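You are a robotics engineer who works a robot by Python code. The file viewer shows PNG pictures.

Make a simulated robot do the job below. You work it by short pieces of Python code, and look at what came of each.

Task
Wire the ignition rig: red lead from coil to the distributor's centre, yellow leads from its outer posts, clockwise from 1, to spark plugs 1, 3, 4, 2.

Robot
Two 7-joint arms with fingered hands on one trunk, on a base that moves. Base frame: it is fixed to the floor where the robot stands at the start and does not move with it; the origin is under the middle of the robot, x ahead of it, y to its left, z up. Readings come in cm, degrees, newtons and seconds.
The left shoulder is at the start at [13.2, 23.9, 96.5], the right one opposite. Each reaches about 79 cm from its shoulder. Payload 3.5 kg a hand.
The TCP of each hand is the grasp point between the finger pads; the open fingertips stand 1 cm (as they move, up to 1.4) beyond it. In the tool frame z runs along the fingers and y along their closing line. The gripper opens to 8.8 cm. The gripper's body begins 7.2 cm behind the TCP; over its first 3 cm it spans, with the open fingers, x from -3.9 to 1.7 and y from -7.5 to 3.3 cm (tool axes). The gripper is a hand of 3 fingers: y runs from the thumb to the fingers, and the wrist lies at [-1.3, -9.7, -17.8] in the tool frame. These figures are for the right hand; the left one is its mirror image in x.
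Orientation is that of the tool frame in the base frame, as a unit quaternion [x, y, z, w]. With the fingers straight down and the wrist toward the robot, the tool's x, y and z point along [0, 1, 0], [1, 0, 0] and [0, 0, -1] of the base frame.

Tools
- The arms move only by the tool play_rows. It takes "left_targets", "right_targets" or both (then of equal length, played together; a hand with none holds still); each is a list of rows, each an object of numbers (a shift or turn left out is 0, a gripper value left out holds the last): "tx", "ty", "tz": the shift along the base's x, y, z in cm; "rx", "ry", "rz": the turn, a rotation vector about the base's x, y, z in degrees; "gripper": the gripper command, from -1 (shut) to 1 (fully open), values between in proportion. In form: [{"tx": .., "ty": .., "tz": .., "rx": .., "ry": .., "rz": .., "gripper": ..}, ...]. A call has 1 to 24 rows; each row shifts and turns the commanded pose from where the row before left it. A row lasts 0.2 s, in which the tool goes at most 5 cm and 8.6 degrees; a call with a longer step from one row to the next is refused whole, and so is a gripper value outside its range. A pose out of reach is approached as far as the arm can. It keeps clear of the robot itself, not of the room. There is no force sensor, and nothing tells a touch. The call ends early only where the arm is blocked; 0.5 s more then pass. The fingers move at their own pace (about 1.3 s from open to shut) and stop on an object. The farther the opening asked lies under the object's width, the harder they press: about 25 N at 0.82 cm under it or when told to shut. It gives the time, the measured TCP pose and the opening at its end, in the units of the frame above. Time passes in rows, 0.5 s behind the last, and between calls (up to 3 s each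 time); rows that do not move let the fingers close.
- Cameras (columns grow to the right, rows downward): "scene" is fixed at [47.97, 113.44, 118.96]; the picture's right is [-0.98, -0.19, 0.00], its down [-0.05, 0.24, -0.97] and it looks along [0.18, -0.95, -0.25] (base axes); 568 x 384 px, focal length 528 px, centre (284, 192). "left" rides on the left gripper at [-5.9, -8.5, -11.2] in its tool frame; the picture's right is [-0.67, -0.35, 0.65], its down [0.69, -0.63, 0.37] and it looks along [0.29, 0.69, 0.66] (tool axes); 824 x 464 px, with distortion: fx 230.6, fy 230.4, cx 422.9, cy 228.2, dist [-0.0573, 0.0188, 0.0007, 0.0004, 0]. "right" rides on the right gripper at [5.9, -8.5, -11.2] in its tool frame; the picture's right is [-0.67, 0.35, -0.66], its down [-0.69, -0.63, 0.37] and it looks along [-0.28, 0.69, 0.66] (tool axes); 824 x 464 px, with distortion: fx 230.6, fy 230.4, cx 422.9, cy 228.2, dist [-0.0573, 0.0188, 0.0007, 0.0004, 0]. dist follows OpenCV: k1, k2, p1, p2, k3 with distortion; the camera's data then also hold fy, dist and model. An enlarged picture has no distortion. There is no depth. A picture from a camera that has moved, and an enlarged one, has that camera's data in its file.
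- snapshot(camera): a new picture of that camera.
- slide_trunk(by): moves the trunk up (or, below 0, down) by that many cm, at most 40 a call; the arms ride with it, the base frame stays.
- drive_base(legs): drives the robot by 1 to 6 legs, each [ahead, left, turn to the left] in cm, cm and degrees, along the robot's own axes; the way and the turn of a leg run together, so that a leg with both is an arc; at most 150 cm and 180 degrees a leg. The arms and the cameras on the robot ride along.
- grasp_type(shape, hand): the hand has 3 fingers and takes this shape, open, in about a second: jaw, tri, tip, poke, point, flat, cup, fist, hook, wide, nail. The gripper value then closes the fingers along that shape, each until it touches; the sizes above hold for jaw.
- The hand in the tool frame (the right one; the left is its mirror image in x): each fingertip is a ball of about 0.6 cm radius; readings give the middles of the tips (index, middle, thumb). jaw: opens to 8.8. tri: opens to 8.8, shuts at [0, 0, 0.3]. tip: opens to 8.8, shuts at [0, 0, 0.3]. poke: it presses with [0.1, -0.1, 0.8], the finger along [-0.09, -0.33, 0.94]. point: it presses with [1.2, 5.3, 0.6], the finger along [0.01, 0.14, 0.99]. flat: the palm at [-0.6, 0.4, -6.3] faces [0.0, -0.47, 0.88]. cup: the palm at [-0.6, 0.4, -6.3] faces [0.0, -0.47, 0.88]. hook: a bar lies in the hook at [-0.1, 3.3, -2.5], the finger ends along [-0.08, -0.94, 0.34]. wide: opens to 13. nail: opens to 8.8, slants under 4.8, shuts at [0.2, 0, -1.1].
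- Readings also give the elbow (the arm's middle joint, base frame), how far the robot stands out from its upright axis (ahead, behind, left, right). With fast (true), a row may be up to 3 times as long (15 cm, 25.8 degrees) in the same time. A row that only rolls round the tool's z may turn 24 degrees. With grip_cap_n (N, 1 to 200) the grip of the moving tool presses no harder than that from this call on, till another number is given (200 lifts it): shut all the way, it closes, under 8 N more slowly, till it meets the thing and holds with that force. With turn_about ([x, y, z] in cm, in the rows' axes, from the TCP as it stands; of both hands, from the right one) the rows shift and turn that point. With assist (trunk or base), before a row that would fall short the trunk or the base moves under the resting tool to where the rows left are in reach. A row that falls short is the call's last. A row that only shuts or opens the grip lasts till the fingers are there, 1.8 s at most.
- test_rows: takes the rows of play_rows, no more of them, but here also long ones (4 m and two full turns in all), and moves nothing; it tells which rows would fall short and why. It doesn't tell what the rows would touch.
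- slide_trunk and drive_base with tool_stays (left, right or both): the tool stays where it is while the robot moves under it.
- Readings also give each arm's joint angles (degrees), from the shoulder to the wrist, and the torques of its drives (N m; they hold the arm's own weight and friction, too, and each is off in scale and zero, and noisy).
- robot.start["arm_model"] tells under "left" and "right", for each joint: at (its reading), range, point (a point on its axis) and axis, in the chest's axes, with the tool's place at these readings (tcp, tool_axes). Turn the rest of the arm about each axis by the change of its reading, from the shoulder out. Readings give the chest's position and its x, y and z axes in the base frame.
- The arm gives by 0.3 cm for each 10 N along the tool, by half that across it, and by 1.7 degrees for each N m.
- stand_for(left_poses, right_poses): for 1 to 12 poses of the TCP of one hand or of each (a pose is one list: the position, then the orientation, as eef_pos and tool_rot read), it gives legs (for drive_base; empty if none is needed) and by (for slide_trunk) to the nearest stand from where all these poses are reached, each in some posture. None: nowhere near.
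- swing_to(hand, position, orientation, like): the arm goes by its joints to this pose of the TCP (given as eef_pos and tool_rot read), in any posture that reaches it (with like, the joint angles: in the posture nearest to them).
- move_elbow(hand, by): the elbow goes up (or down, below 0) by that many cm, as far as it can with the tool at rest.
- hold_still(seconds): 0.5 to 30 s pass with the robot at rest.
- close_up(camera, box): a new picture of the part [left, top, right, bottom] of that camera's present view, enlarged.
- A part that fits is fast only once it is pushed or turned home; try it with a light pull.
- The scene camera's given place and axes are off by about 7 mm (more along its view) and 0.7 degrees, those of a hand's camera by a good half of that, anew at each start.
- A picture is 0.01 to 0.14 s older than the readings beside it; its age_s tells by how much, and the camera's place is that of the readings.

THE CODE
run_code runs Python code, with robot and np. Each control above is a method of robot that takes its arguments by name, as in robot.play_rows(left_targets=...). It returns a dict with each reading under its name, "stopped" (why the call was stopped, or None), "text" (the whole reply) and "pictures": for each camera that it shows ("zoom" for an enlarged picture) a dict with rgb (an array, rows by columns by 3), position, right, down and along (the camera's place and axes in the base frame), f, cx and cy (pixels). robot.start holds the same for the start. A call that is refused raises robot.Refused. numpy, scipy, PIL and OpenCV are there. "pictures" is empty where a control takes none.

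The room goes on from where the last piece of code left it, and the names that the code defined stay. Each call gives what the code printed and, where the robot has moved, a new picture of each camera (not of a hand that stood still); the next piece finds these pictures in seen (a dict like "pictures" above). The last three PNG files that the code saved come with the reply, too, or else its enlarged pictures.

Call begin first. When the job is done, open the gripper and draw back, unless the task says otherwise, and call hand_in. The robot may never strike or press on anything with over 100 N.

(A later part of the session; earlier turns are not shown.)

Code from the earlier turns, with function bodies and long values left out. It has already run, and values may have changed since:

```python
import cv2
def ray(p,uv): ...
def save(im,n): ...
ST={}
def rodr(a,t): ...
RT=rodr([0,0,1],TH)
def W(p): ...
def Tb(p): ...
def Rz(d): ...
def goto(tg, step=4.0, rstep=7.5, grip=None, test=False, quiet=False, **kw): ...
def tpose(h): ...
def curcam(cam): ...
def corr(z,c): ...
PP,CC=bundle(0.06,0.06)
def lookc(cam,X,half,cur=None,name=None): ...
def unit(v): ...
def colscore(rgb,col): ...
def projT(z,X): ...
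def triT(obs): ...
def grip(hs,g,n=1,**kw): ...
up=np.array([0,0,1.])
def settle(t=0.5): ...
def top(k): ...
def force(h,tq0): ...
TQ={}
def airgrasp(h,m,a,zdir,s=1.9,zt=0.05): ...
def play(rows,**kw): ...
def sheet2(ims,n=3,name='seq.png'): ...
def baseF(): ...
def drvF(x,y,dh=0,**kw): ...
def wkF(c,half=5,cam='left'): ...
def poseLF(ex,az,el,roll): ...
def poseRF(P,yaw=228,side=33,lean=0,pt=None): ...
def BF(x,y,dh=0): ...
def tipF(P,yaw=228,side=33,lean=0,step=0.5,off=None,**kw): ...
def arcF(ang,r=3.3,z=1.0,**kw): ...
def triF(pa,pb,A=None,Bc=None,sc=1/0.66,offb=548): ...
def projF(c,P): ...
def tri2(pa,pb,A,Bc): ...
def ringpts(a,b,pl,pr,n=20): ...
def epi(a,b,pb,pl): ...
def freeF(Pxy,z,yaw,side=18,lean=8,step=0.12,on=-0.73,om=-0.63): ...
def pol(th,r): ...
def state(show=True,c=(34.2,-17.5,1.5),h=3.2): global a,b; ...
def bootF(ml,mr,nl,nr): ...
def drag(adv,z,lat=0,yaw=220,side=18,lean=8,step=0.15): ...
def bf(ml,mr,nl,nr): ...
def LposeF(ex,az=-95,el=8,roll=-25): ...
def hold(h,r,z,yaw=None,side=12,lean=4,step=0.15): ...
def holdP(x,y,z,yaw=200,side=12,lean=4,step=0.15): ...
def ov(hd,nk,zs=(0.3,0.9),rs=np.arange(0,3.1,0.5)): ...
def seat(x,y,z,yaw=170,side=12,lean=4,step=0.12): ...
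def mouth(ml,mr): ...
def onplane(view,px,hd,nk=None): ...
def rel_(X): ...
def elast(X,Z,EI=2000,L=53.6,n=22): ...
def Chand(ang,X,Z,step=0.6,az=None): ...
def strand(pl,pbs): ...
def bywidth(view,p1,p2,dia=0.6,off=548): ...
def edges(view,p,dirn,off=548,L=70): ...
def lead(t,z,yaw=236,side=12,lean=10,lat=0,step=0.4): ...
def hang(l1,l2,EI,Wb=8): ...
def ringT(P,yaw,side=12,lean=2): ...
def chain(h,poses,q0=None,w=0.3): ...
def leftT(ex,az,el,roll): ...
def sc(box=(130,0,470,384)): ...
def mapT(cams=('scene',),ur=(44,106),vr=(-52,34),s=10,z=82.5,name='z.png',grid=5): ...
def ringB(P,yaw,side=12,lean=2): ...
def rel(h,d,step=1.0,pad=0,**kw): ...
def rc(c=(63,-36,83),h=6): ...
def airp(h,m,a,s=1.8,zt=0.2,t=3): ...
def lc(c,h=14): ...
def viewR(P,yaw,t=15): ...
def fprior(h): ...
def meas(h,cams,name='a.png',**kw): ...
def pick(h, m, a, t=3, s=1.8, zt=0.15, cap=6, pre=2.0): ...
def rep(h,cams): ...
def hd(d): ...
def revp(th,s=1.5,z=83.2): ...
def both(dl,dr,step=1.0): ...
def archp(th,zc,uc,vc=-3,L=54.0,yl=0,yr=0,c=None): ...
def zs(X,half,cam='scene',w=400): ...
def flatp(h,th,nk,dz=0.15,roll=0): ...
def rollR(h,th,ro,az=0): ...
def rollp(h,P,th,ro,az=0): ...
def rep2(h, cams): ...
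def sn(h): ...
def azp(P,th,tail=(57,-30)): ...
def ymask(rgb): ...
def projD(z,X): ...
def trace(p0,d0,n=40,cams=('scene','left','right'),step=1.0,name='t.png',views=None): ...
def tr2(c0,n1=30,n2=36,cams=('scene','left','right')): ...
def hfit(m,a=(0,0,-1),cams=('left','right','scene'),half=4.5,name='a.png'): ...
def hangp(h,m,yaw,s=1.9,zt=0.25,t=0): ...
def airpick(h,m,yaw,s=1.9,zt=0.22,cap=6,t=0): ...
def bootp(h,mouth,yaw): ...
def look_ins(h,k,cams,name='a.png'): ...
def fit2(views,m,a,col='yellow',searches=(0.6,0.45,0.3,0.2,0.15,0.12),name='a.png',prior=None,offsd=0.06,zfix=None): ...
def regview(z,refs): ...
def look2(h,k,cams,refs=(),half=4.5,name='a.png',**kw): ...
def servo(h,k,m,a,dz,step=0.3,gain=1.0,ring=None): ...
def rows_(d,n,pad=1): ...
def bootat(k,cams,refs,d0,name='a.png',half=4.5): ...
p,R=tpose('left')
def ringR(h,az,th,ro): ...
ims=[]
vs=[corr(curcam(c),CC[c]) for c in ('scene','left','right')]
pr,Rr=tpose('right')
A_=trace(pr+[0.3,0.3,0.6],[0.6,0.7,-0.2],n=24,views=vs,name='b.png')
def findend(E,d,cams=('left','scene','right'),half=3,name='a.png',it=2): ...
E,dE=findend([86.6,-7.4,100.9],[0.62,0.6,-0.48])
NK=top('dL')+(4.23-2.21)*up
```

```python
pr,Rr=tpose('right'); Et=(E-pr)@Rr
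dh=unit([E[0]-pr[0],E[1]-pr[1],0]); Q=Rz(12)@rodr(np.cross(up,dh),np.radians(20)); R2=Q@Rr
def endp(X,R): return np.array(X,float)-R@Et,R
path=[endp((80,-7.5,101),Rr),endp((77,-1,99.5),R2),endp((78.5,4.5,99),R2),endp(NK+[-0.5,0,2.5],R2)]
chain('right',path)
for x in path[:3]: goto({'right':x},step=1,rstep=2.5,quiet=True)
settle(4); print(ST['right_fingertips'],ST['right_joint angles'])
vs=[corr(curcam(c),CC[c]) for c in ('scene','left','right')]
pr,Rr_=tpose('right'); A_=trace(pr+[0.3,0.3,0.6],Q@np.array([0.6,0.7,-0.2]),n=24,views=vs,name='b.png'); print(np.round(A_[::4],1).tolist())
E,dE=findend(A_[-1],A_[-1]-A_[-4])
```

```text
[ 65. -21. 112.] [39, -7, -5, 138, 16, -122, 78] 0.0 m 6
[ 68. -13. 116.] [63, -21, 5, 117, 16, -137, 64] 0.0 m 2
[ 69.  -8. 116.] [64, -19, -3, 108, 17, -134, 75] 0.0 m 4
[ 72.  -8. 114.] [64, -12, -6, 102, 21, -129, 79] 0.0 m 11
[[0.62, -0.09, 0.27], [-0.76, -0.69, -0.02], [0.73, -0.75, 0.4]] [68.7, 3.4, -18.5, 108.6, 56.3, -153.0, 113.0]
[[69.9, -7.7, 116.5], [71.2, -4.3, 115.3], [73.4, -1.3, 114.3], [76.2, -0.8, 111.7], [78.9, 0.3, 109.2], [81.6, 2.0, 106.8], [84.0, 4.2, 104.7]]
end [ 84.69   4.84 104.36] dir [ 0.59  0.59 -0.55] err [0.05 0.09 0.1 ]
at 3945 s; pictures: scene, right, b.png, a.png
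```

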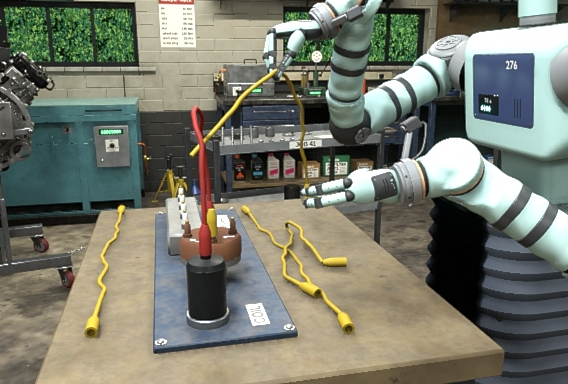

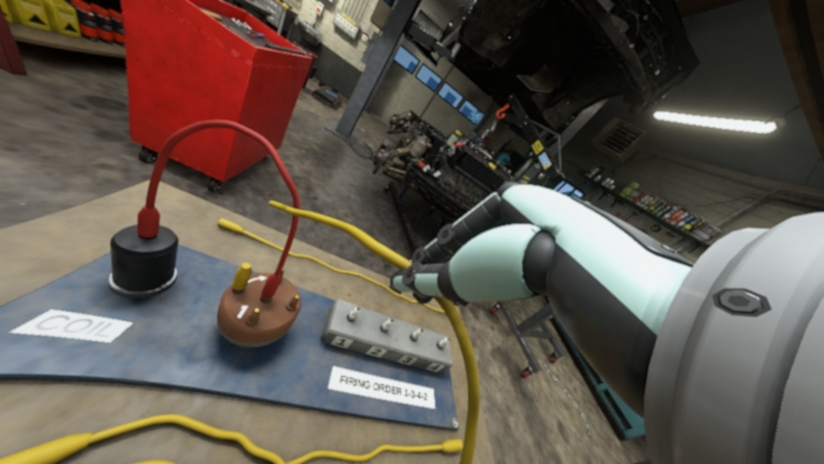

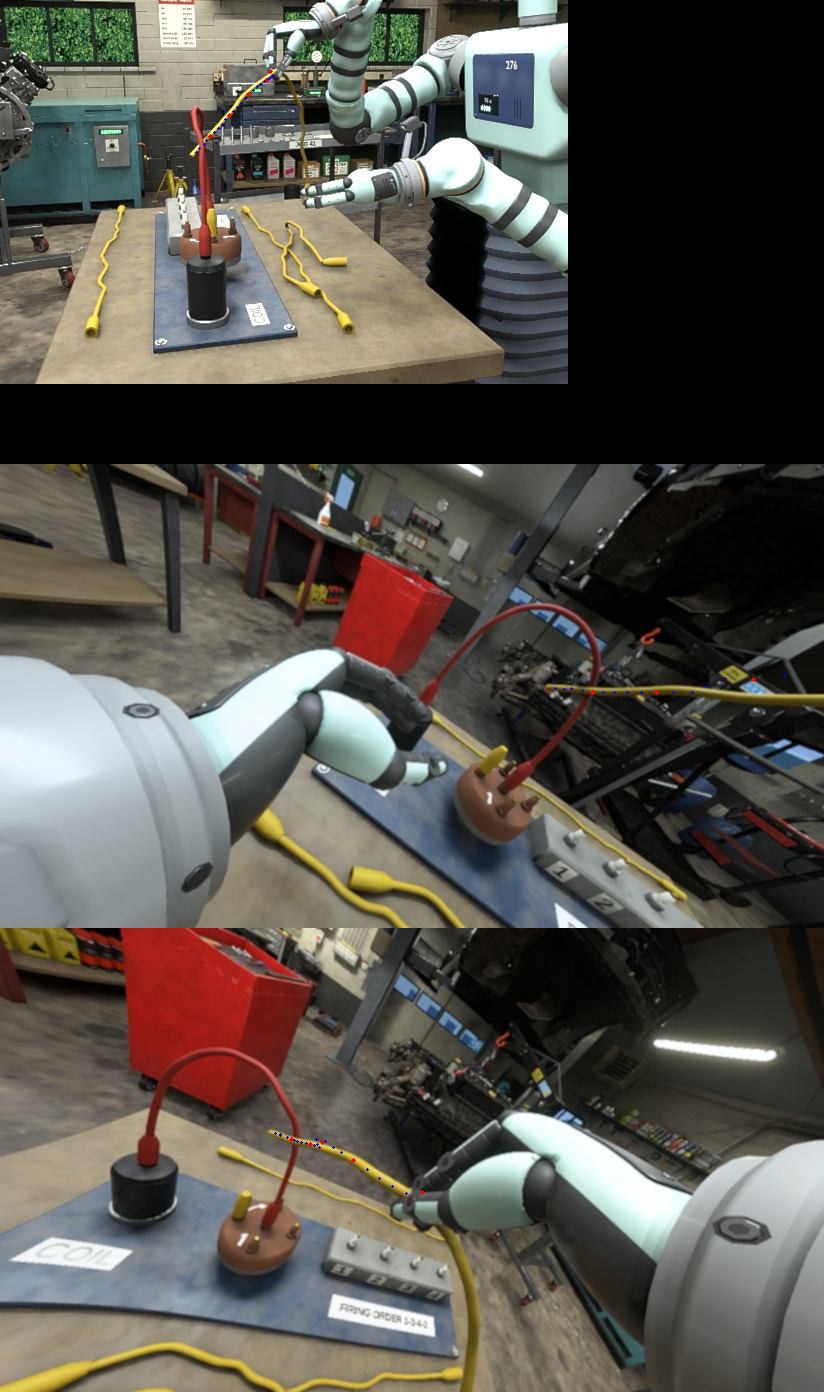

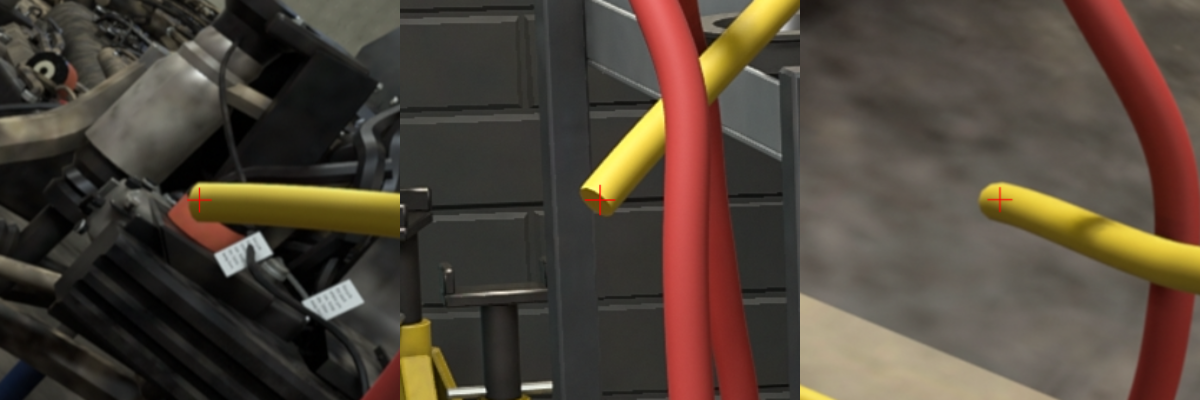

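```python
d=NK+[-0.3,0,2.0]-E
rel('right',[d[0],d[1],0],step=0.7); rel('right',[0,0,d[2]],step=0.8); settle(3)
vs=[corr(curcam(c),CC[c]) for c in ('scene','left','right')]
pr,Rr_=tpose('right'); A_=trace(pr+[0.3,0.3,0.6],Q@np.array([0.6,0.7,-0.2]),n=24,views=vs,name=None); print(np.round(A_[::4],1).tolist())
ims=[]
for c in ('left','scene','right'): zs(NK+[0,0,1],5,c)
sheet2(ims,3,'a.png')
```

```text
[[66.9, -7.9, 109.3], [68.3, -4.6, 108.0], [71.4, -3.7, 105.7], [73.8, -1.6, 103.5], [76.1, 0.6, 101.1], [78.8, 2.3, 98.7], [81.3, 4.3, 96.4]]
at 3952 s; pictures: scene, right, a.png
```

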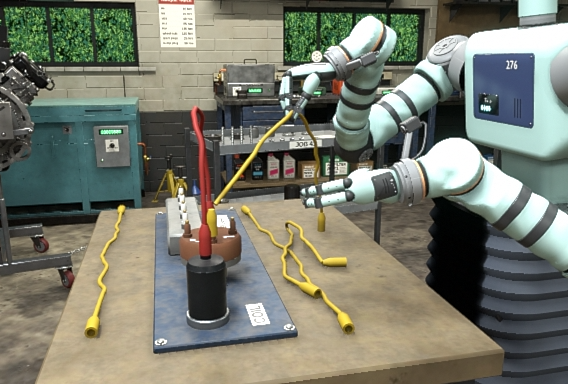

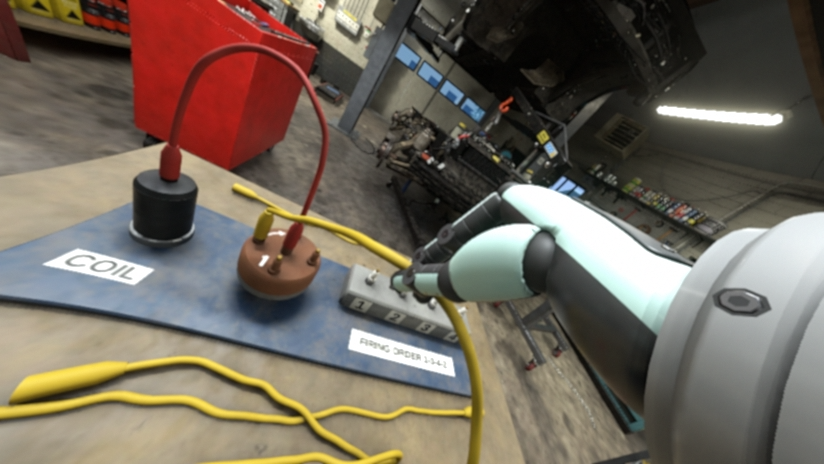

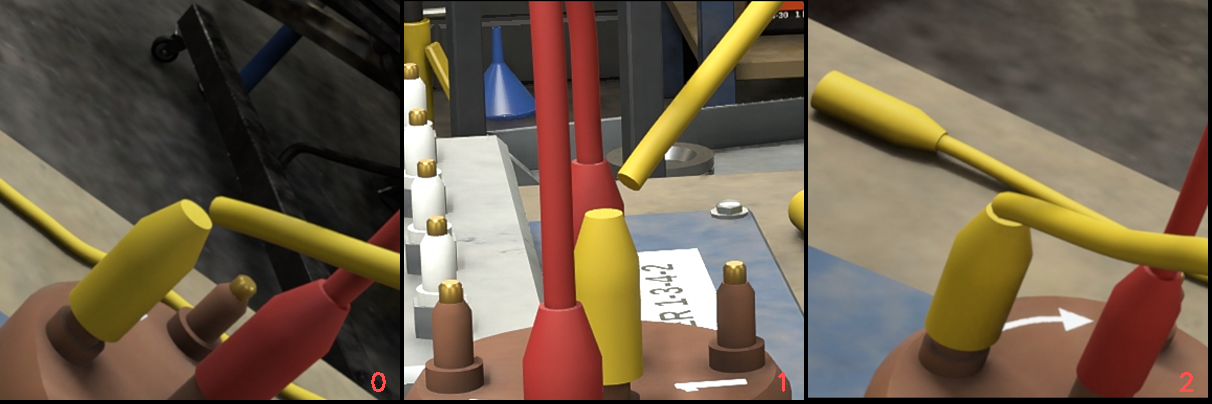

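```python
ims=[]
def three(X=None,half=3):
    for c in ('left','scene','right'): zs(NK if X is None else X,half,c)
rel('right',[0.5,0,-0.45],step=0.15); settle(1.5); three()
rel('right',[0.15,0,-0.3],step=0.1); settle(1.5); three()
sheet2(ims,3,'a.png')
```

```text
at 3957 s; pictures: scene, right, a.png
```

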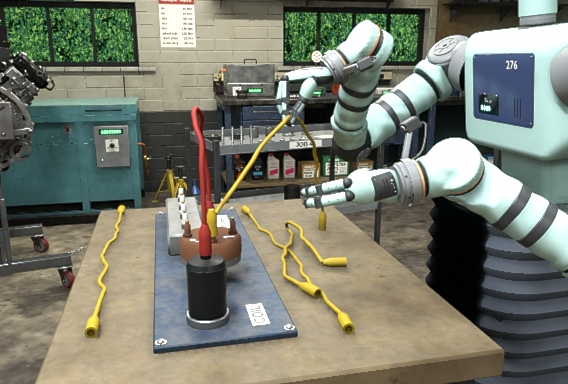

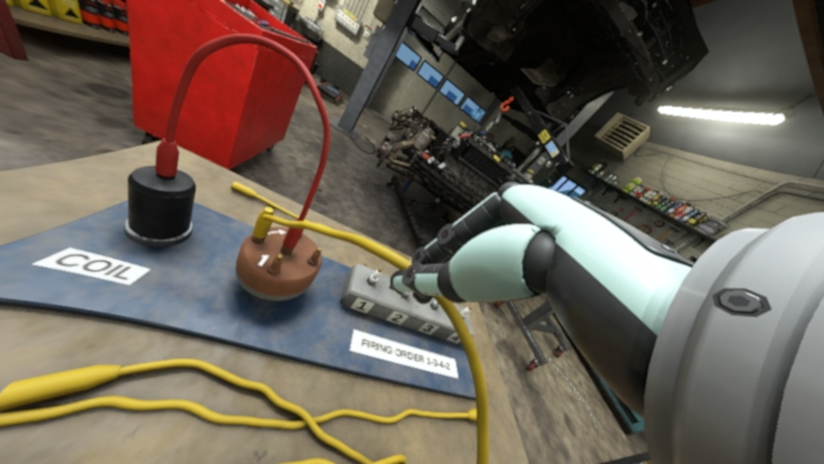

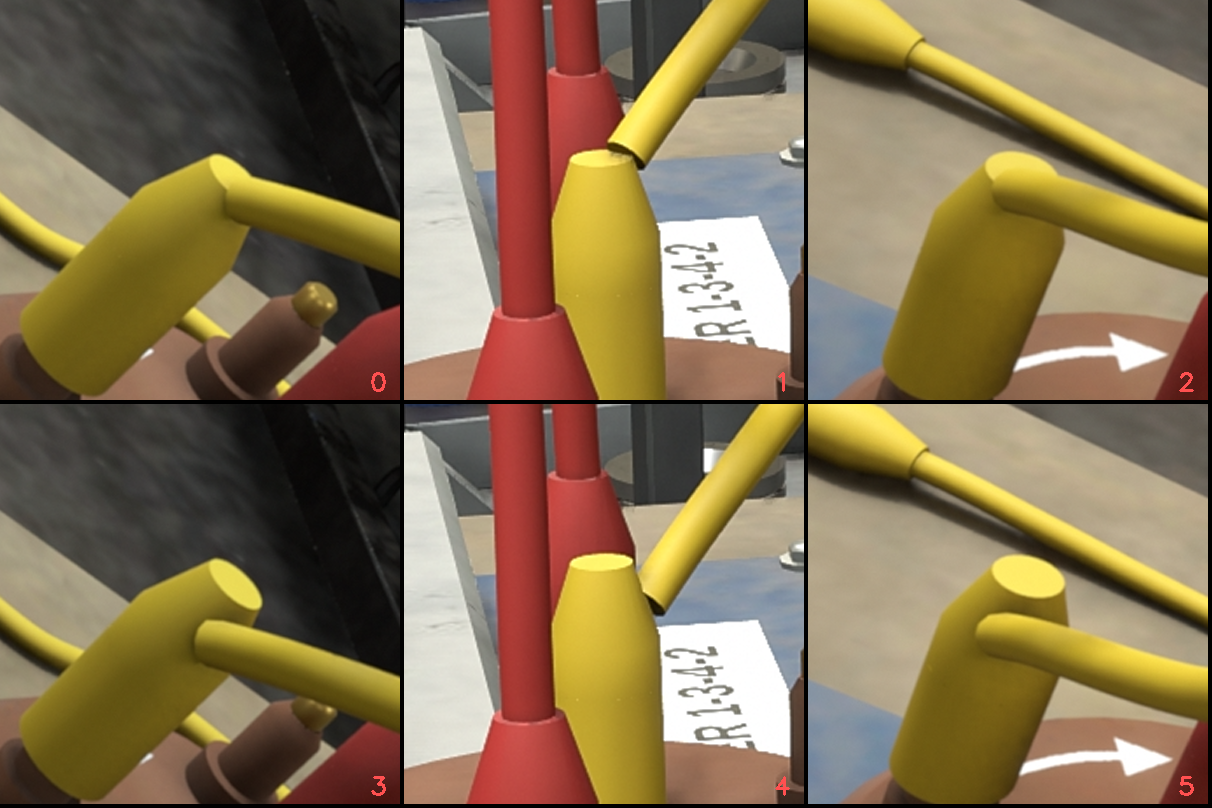

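```python
rel('right',[-1.5,0.5,0.5],step=0.5); rel('right',[-2,1,4],step=0.7); settle(6)
vs=[corr(curcam(c),CC[c]) for c in ('scene','left','right')]
pr,Rr_=tpose('right'); A_=trace(pr+[0.3,0.3,0.6],Q@np.array([0.6,0.7,-0.2]),n=24,views=vs,name=None); print(np.round(A_[::4],1).tolist())
E,dE=findend(A_[-1],A_[-1]-A_[-4]); settle(2); E,dE=findend(E,dE)
```

```text
[[64.0, -6.5, 113.0], [65.8, -3.3, 111.7], [68.8, -1.4, 110.1], [71.4, -0.1, 107.8], [73.9, 1.9, 105.5], [76.5, 3.9, 103.3], [79.2, 5.9, 101.1]]
end [ 79.15   5.93 101.22] dir [ 0.65  0.53 -0.54] err [0.02 0.03 0.03]
end [ 79.17   5.93 101.25] dir [ 0.65  0.53 -0.54] err [0.02 0.03 0.03]
at 3969 s; pictures: scene, right, a.png
```

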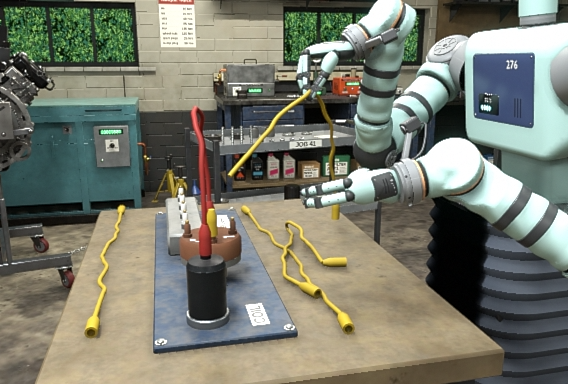

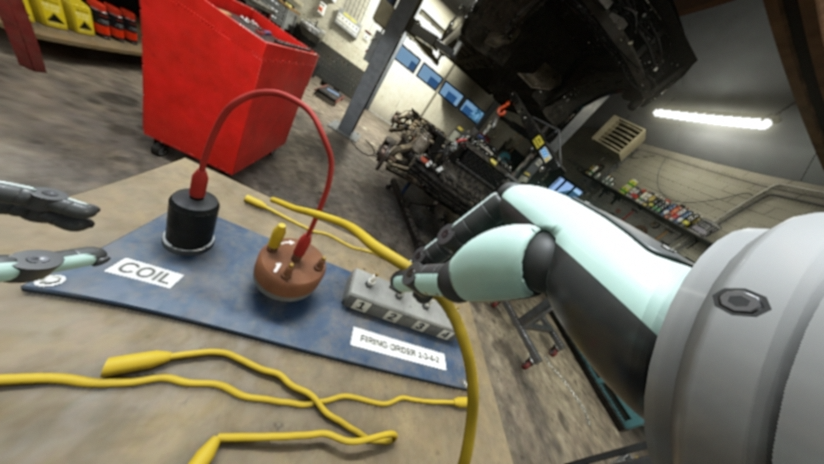

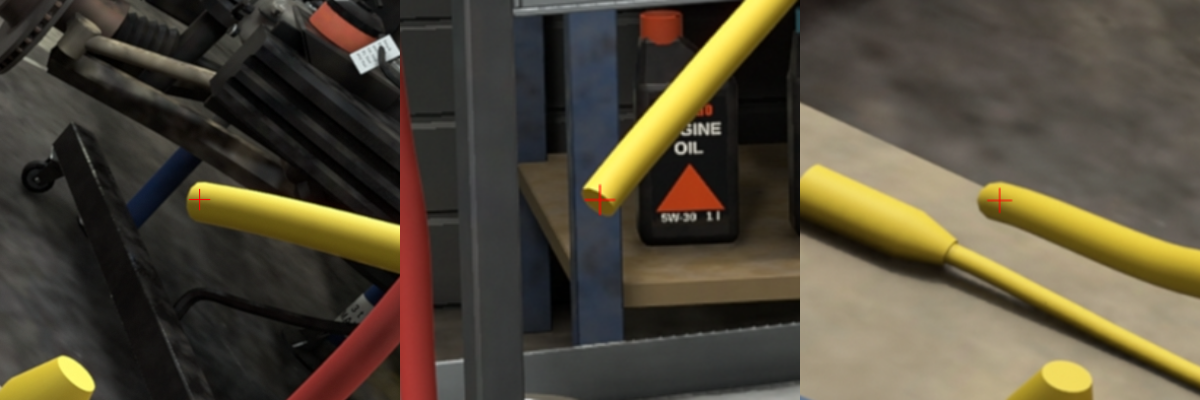

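```python
zd=np.array([0.66,-0.75,0])
p1,R1=airgrasp('left',E,dE,zd,s=2.2,zt=0.25)
p2,R2=airgrasp('left',NK+[0,0,2.5],-up,zd,s=2.2,zt=0.25)
chain('left',[(p1-6*R1[:,2],R1),(p1,R1),(p2,R2)])
goto({'left':(p1-9*R1[:,2]+[0,0,1],R1)},step=2,rstep=5); goto({'left':(p1-2*R1[:,2],R1)},step=1.2); settle(1)
E,dE=findend(E,dE,cams=('left','right'))
```

```text
[ 74.  10. 102.] [21, 19, -9, 92, -15, 26, 67] 0.0 m 42
[ 78.   5. 102.] [30, 17, -14, 82, -1, 26, 51] 0.0 m 40
[ 82.   5. 100.] [31, -1, 0, 89, 13, -25, 91] 0.0 m 22
left at [ 71.5   12.01 103.17] err [-0.3   0.17 -0.13] rot err 0.25 q [ 16.  14.   1.  98. -42.  28.  91.] elb [29. 25. 89.] w 2.62
left at [ 76.49   6.51 102.41] err [0.2  0.03 0.  ] rot err 0.43 q [ 26.   7.  -0.  85. -43.  30.  83.] elb [33. 21. 90.] w 2.62
end [ 78.24   5.59 101.93] dir [ 0.62  0.6  -0.51] err [0.18 0.18]
at 3975 s; pictures: scene, left, a.png
```

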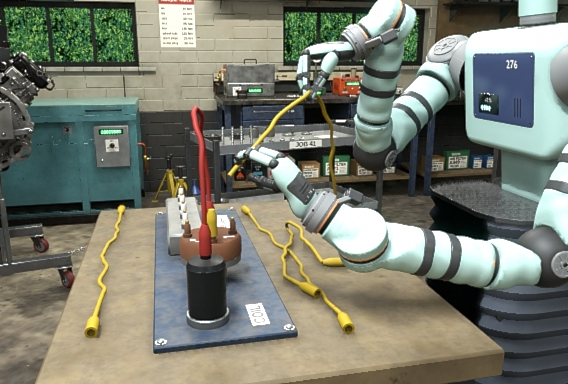

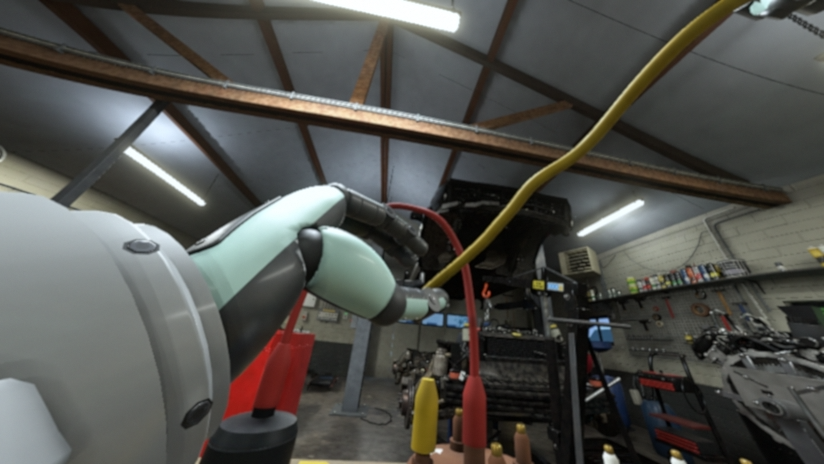

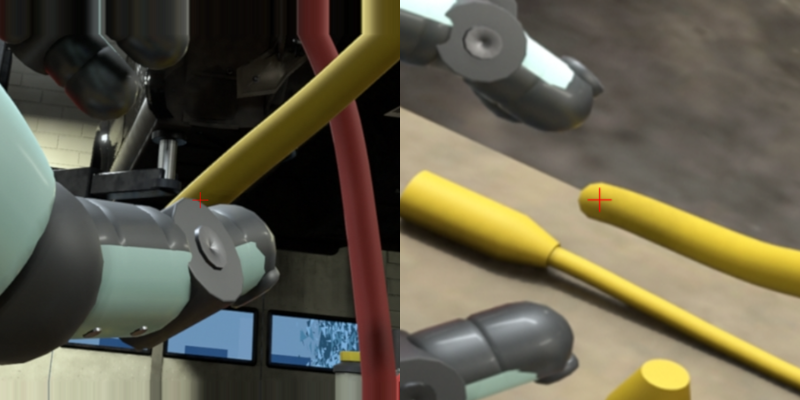

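```python
E=np.array([79.17,5.93,101.25]); dE=unit([0.65,0.53,-0.54])
goto({'left':(p1,R1)},step=0.6,quiet=True); settle(); print(tpose('left')[0]-p1)
grip('left',-0.7,1,grip_cap_n=6); grip('left',-1,3); print(ST['left_fingertips'])
ims=[]; three(E,4)
pr,Rr=tpose('right')
tg=(np.array([73,-4,119.5]),ringR('right',-30,35,35))
chain('right',[tg]); print(pr,np.linalg.norm(pr-p1),np.linalg.norm(tg[0]-p2))
sheet2(ims,3,'a.png')
```

```text
[-0.14 -0.21  0.02]
[[-0.54, 0.55, 0.31], [1.07, 0.53, 0.46], [-0.02, -0.94, 0.47]]
[ 73.  -4. 120.] [67, -18, -15, 95, -11, -118, 107] 0.0 m 5
[ 63.77  -6.78 112.23] 20.591936197769694 23.32608336696005
at 3980 s; pictures: scene, left, a.png
```

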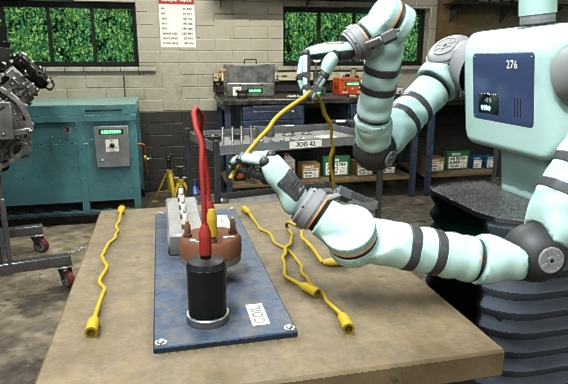

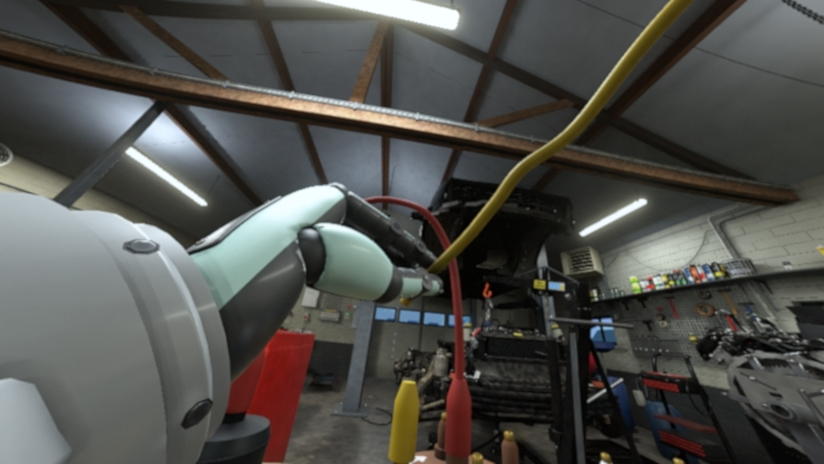

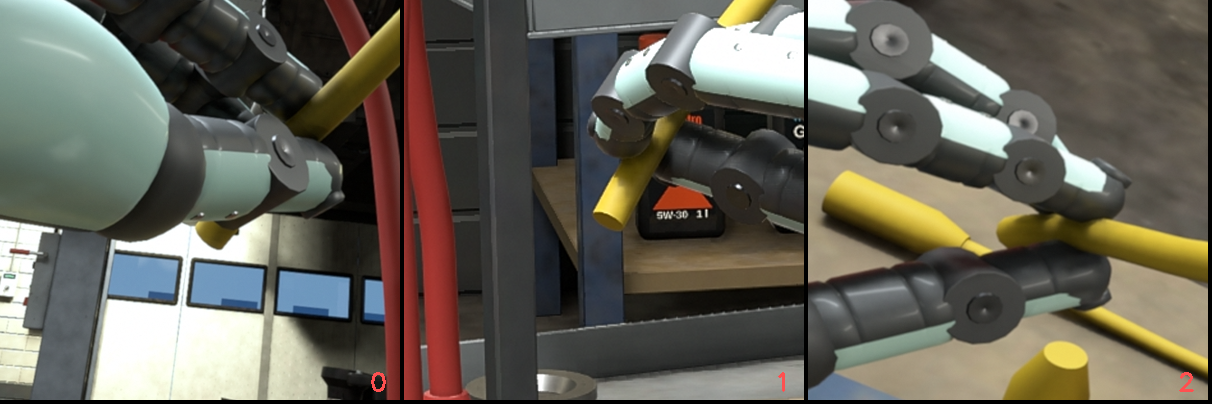

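```python
tg=(p2+np.array([-8,-7.5,16.2]),ringR('right',-30,30,35))
goto({'left':(p2,R2),'right':tg},step=0.8,rstep=3); settle(1); print(ST['left_fingertips'])
ims=[]; three(NK+[0,0,2],4); sheet2(ims,3,'b.png')
E,dE=findend(NK+[0,0,2.5],-up,half=3)
```

```text
left at [81.76  4.89 99.86] err [-0.06  0.2   0.12] rot err 0.28 q [ 32.  12. -13.  90.  -5. -27. 125.] elb [37. 22. 91.] w 0.01
right at [ 73.94  -2.83 116.39] err [ 0.11 -0.02  0.45] rot err 0.31 q [  75.    1.  -36.   91.   28. -141.  140.] elb [ 49. -22. 107.] w 0.03
[[-0.54, 0.55, 0.31], [0.93, 0.59, 0.52], [-0.02, -0.94, 0.47]]
end [ 82.48   5.36 100.19] dir [-0.13 -0.35 -0.93] err [1.24 1.24 1.73]
at 3986 s; pictures: scene, right, left, b.png, a.png
```

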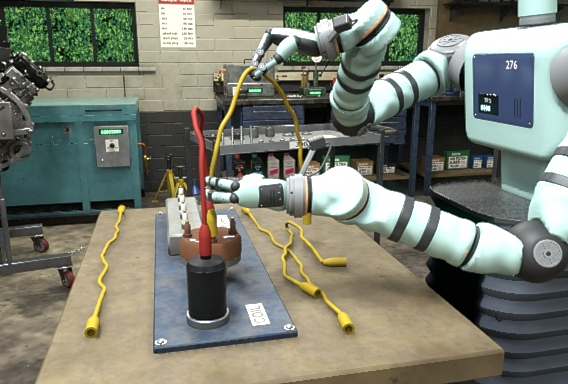

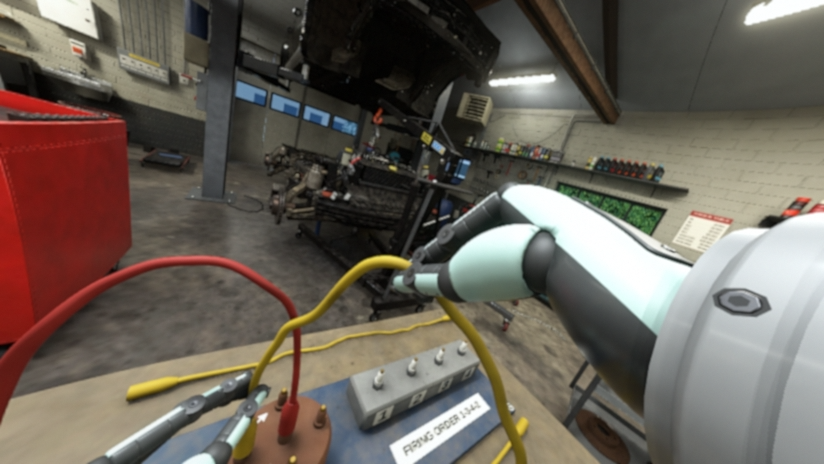

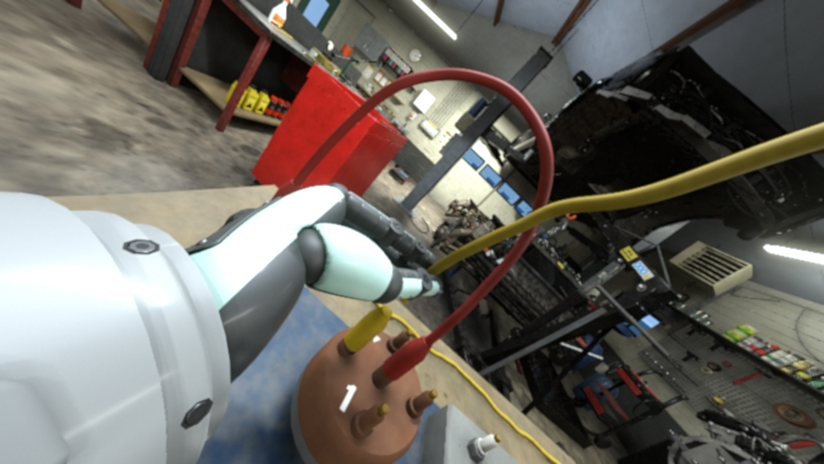

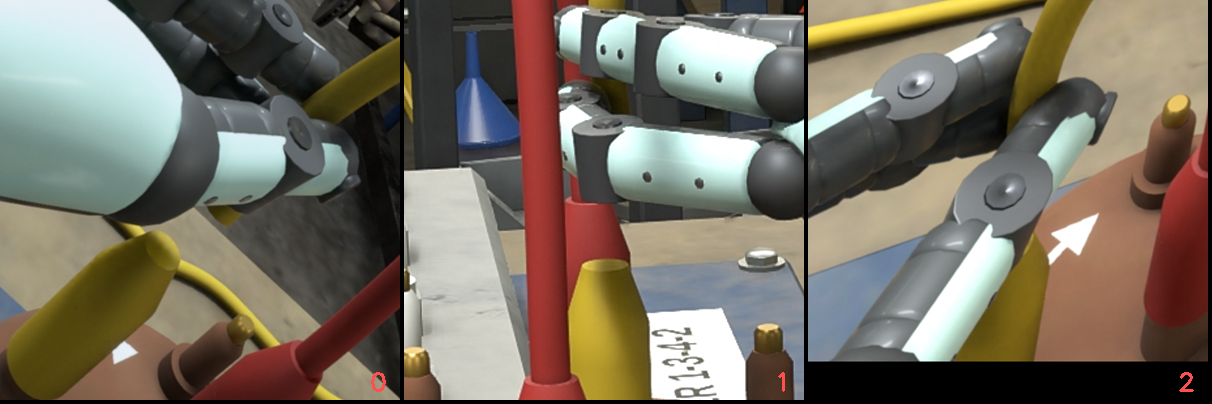

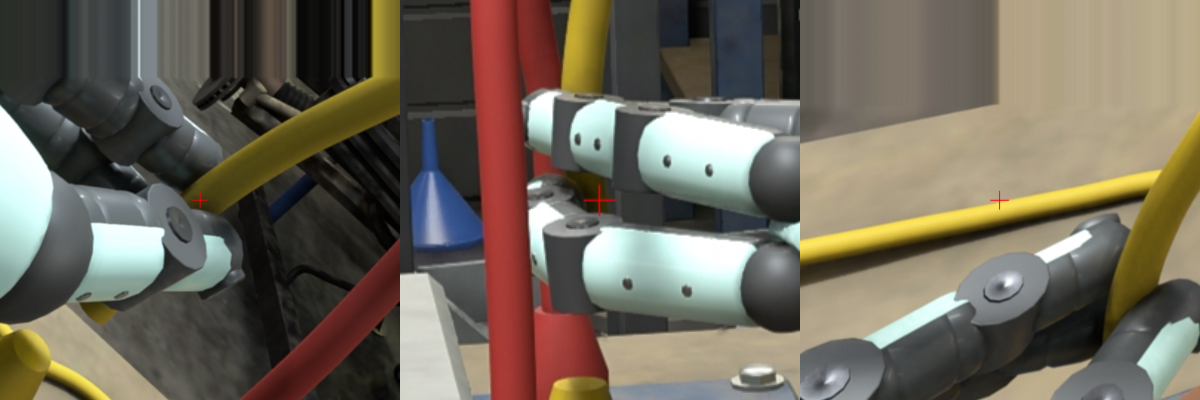

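```python
X0=NK+[0,0,2]; z=lookc('left',X0,4); uv=projT(z,X0[None])[0]; s=z['f']*4/((W(X0)-z['position'])@z['along'])
px=uv+(np.array([224,212.])-200)*(2*s/400)
o,v=ray(z,px); p,R=tpose('left'); ot=(Tb(o)-p)@R; vt=(RT.T@v)@R; Et=ot+vt*(-0.19-ot[1])/vt[1]; print(Et,p+R@Et-NK)
px2=uv+(np.array([160,250.])-200)*(2*s/400); o,v=ray(z,px2); dd=W(NK)-o; seen_off=Tb(v*(dd@v)-dd) if False else RT.T@(v*(dd@v)-dd); print('neck seen off',seen_off)
d=NK+seen_off-(p+R@Et)
ims=[]
def both_rel(d,n): play({'left':rows_(RT@np.array(d),n),'right':rows_(RT@np.array(d),n)})
both_rel([d[0],d[1],d[2]+0.8],4); three(NK+[0,0,0.5],2.5)
both_rel([0,0,-0.7],5); settle(3); three(NK+[0,0,0.5],2.5)
sheet2(ims,3,'b.png')
```

```text
[ 2.91 -0.19  1.14] [ 0.39 -0.6   1.93]
neck seen off [ 0.21 -0.22  0.35]
at 3992 s; pictures: scene, right, left, b.png
```

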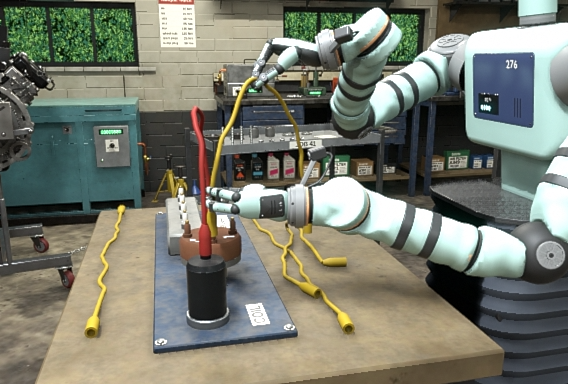

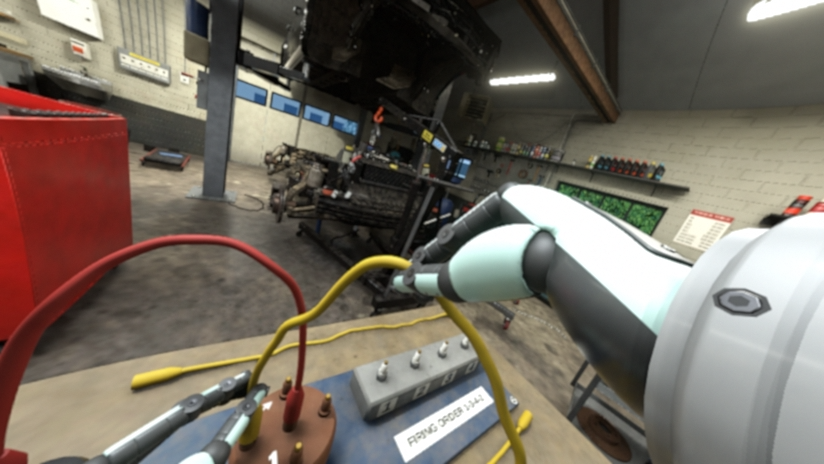

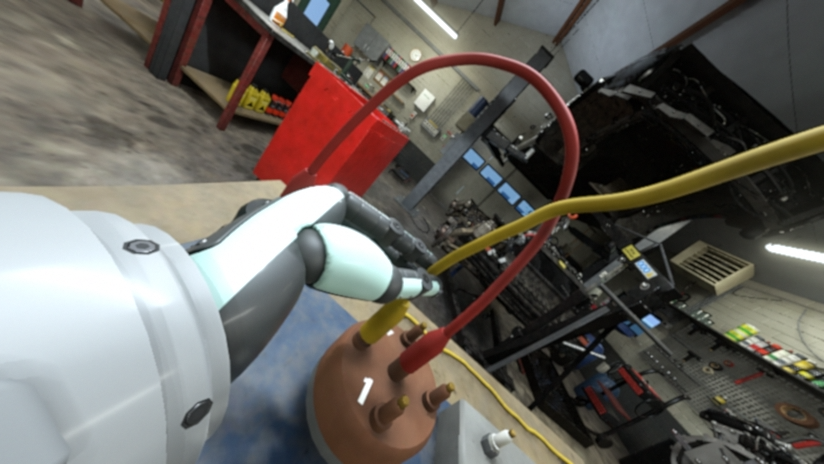

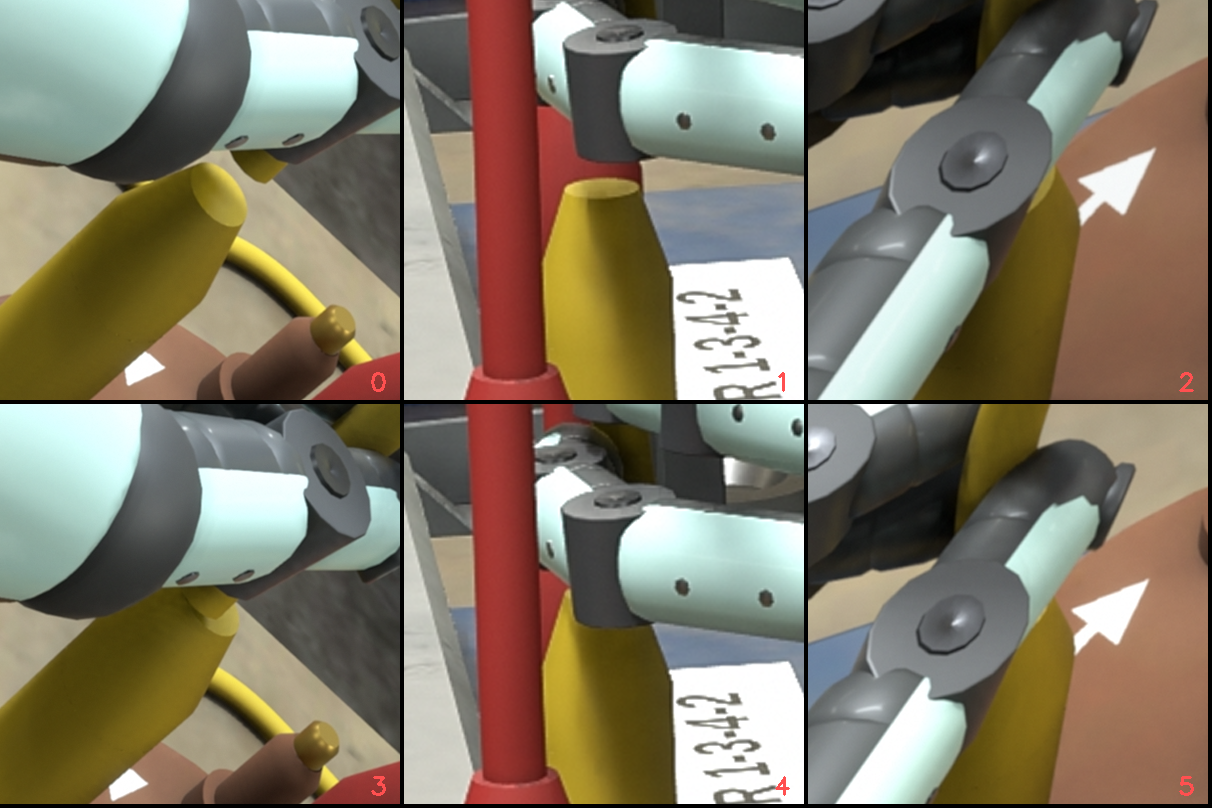

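```python
ims=[]
vr_=RT.T@v
both_rel(-0.35*vr_,3); settle(2); zs(NK+[0,0,0.7],2,'left')
both_rel([0,0,-0.25],3); settle(2); zs(NK+[0,0,0.7],2,'left')
both_rel(0.5*vr_,4); settle(2); zs(NK+[0,0,0.7],2,'left')
TQ['left']=np.array(ST['left_joint torques'])
both_rel([0,0,0.7],4); print(force('left',TQ['left'])); zs(NK+[0,0,0.7],2,'left')
both_rel([0,0,0.8],4); print(force('left',TQ['left'])); zs(NK+[0,0,0.7],2,'left'); zs(NK+[0,0,0.7],2,'scene')
sheet2(ims,3,'b.png')
```

```text
[ 1.03 -0.61 -0.21]
[-0.72 -0.14  0.06]
at 4005 s; pictures: scene, right, left, b.png
```

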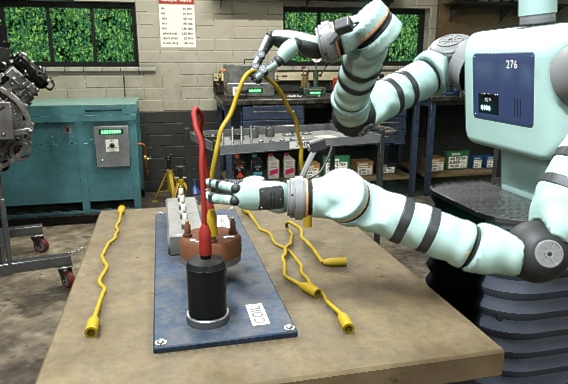

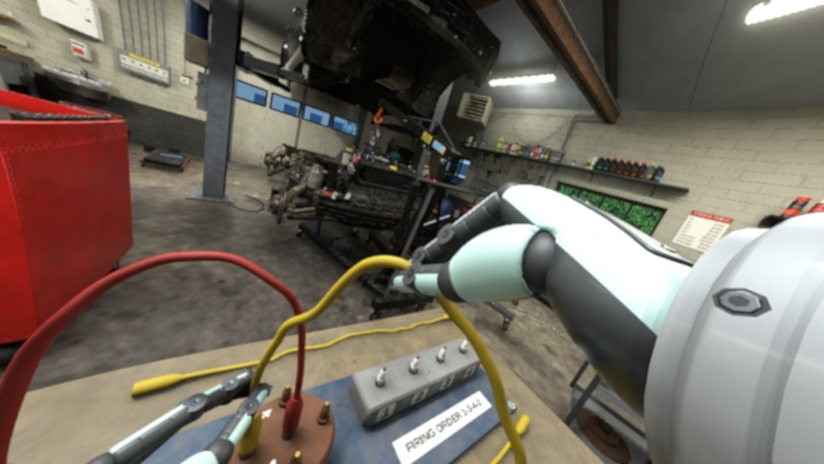

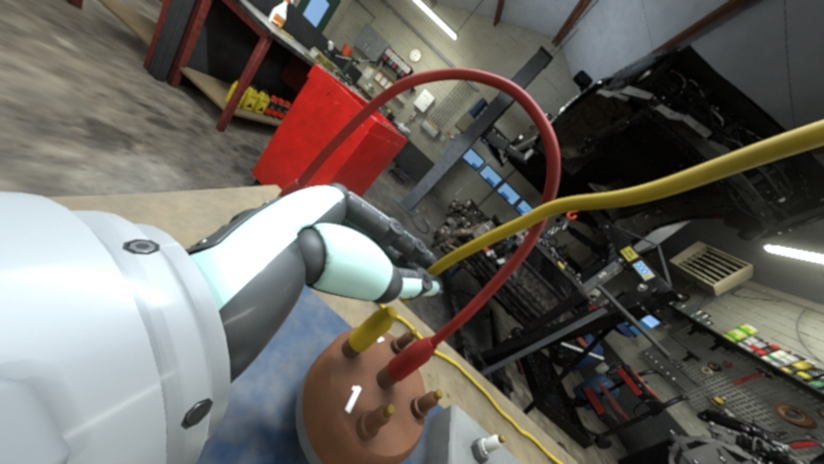

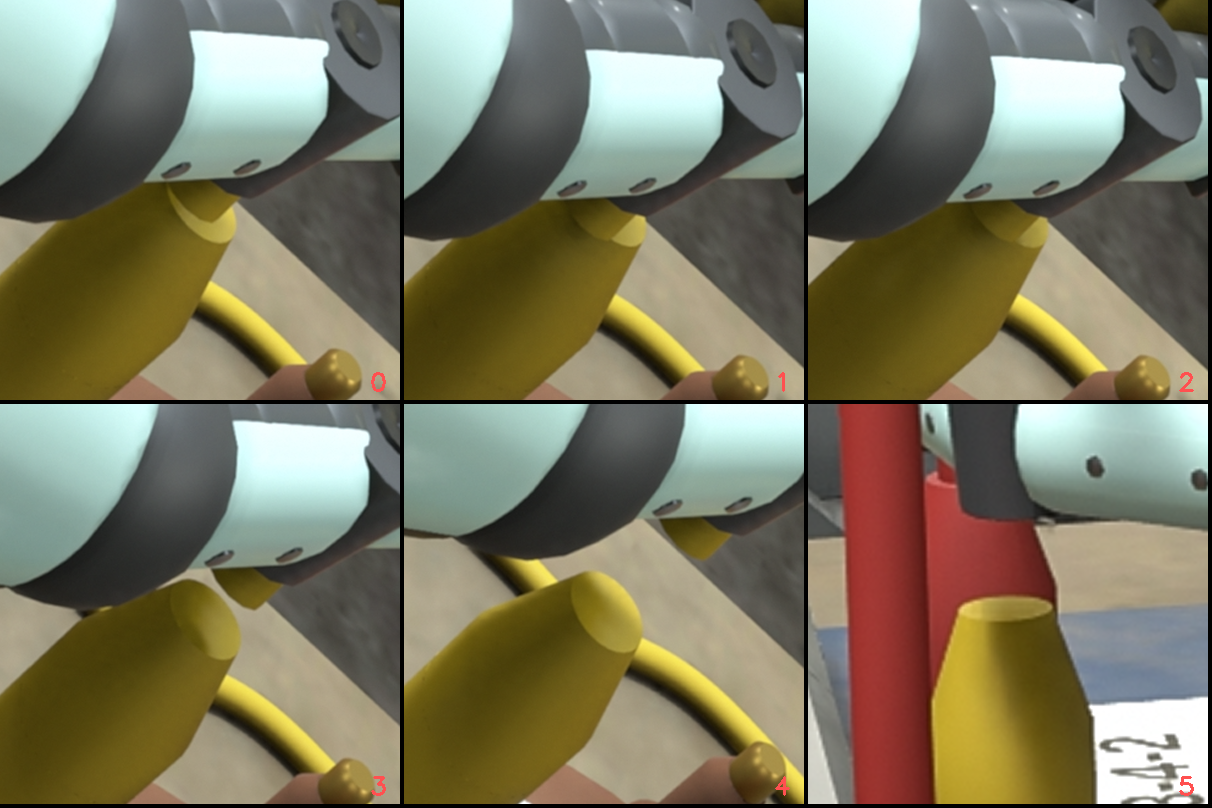

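```python
ims=[]
both_rel(-0.2*vr_,2); TQ['left']=np.array(ST['left_joint torques'])
both_rel([0,0,-1.3],6); settle(1); zs(NK+[0,0,0.7],2.5,'left')
for i in range(3):
    both_rel([0,0,-0.35],3); print(np.round(force('left',TQ['left']),1),ST['left_fingertips'])
settle(4); zs(NK+[0,0,0.7],2.5,'left')
for i in range(3):
    both_rel([0,0,0.8],4); print(np.round(force('left',TQ['left']),1))
zs(NK+[0,0,0.7],2.5,'left')
sheet2(ims,3,'b.png')
```

```text
[-1.6 -0.1  0.4] [[-0.54, 0.55, 0.31], [0.93, 0.59, 0.52], [-0.02, -0.94, 0.47]]
[-1.1 -0.2  0.5] [[-0.54, 0.55, 0.31], [0.93, 0.59, 0.52], [-0.02, -0.94, 0.47]]
[-2.5 -0.2  0.3] [[-0.54, 0.55, 0.31], [0.93, 0.59, 0.52], [-0.02, -0.94, 0.47]]
[-1.8  0.1  0.5]
[-2.6  0.3  0.4]
[-1.1 -0.1 -0.4]
at 4019 s; pictures: scene, b.png
```

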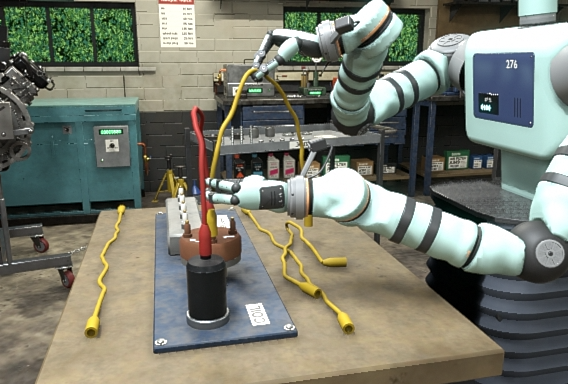

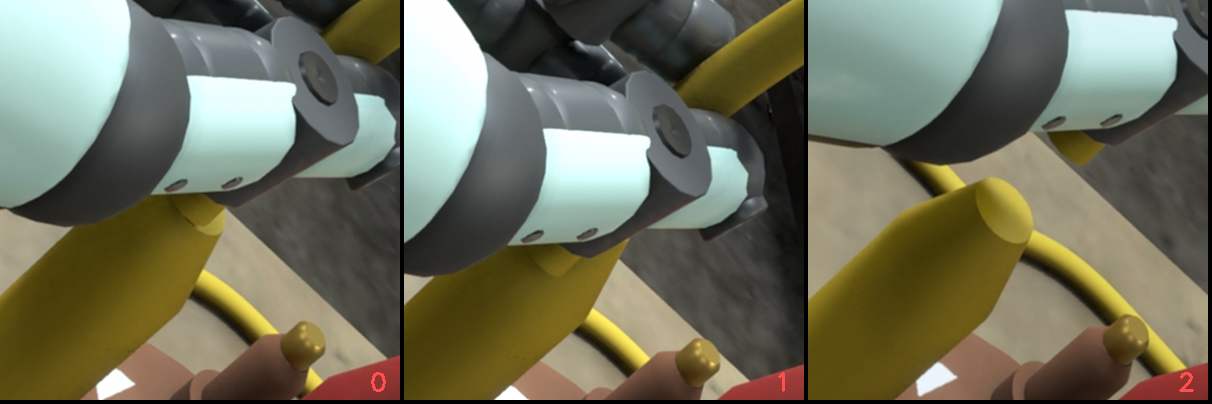

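```python
ims=[]
both_rel([0,0,-1.65],6); zs(NK+[0,0,0.7],1.6,'left')
for i in range(5):
    both_rel(0.3*vr_,2); settle(1.5); zs(NK+[0,0,0.7],1.6,'left')
sheet2(ims,3,'b.png'); p,R=tpose('left'); print(p-NK)
```

```text
[0.83 0.56 2.32]
at 4034 s; pictures: scene, right, left, b.png
```

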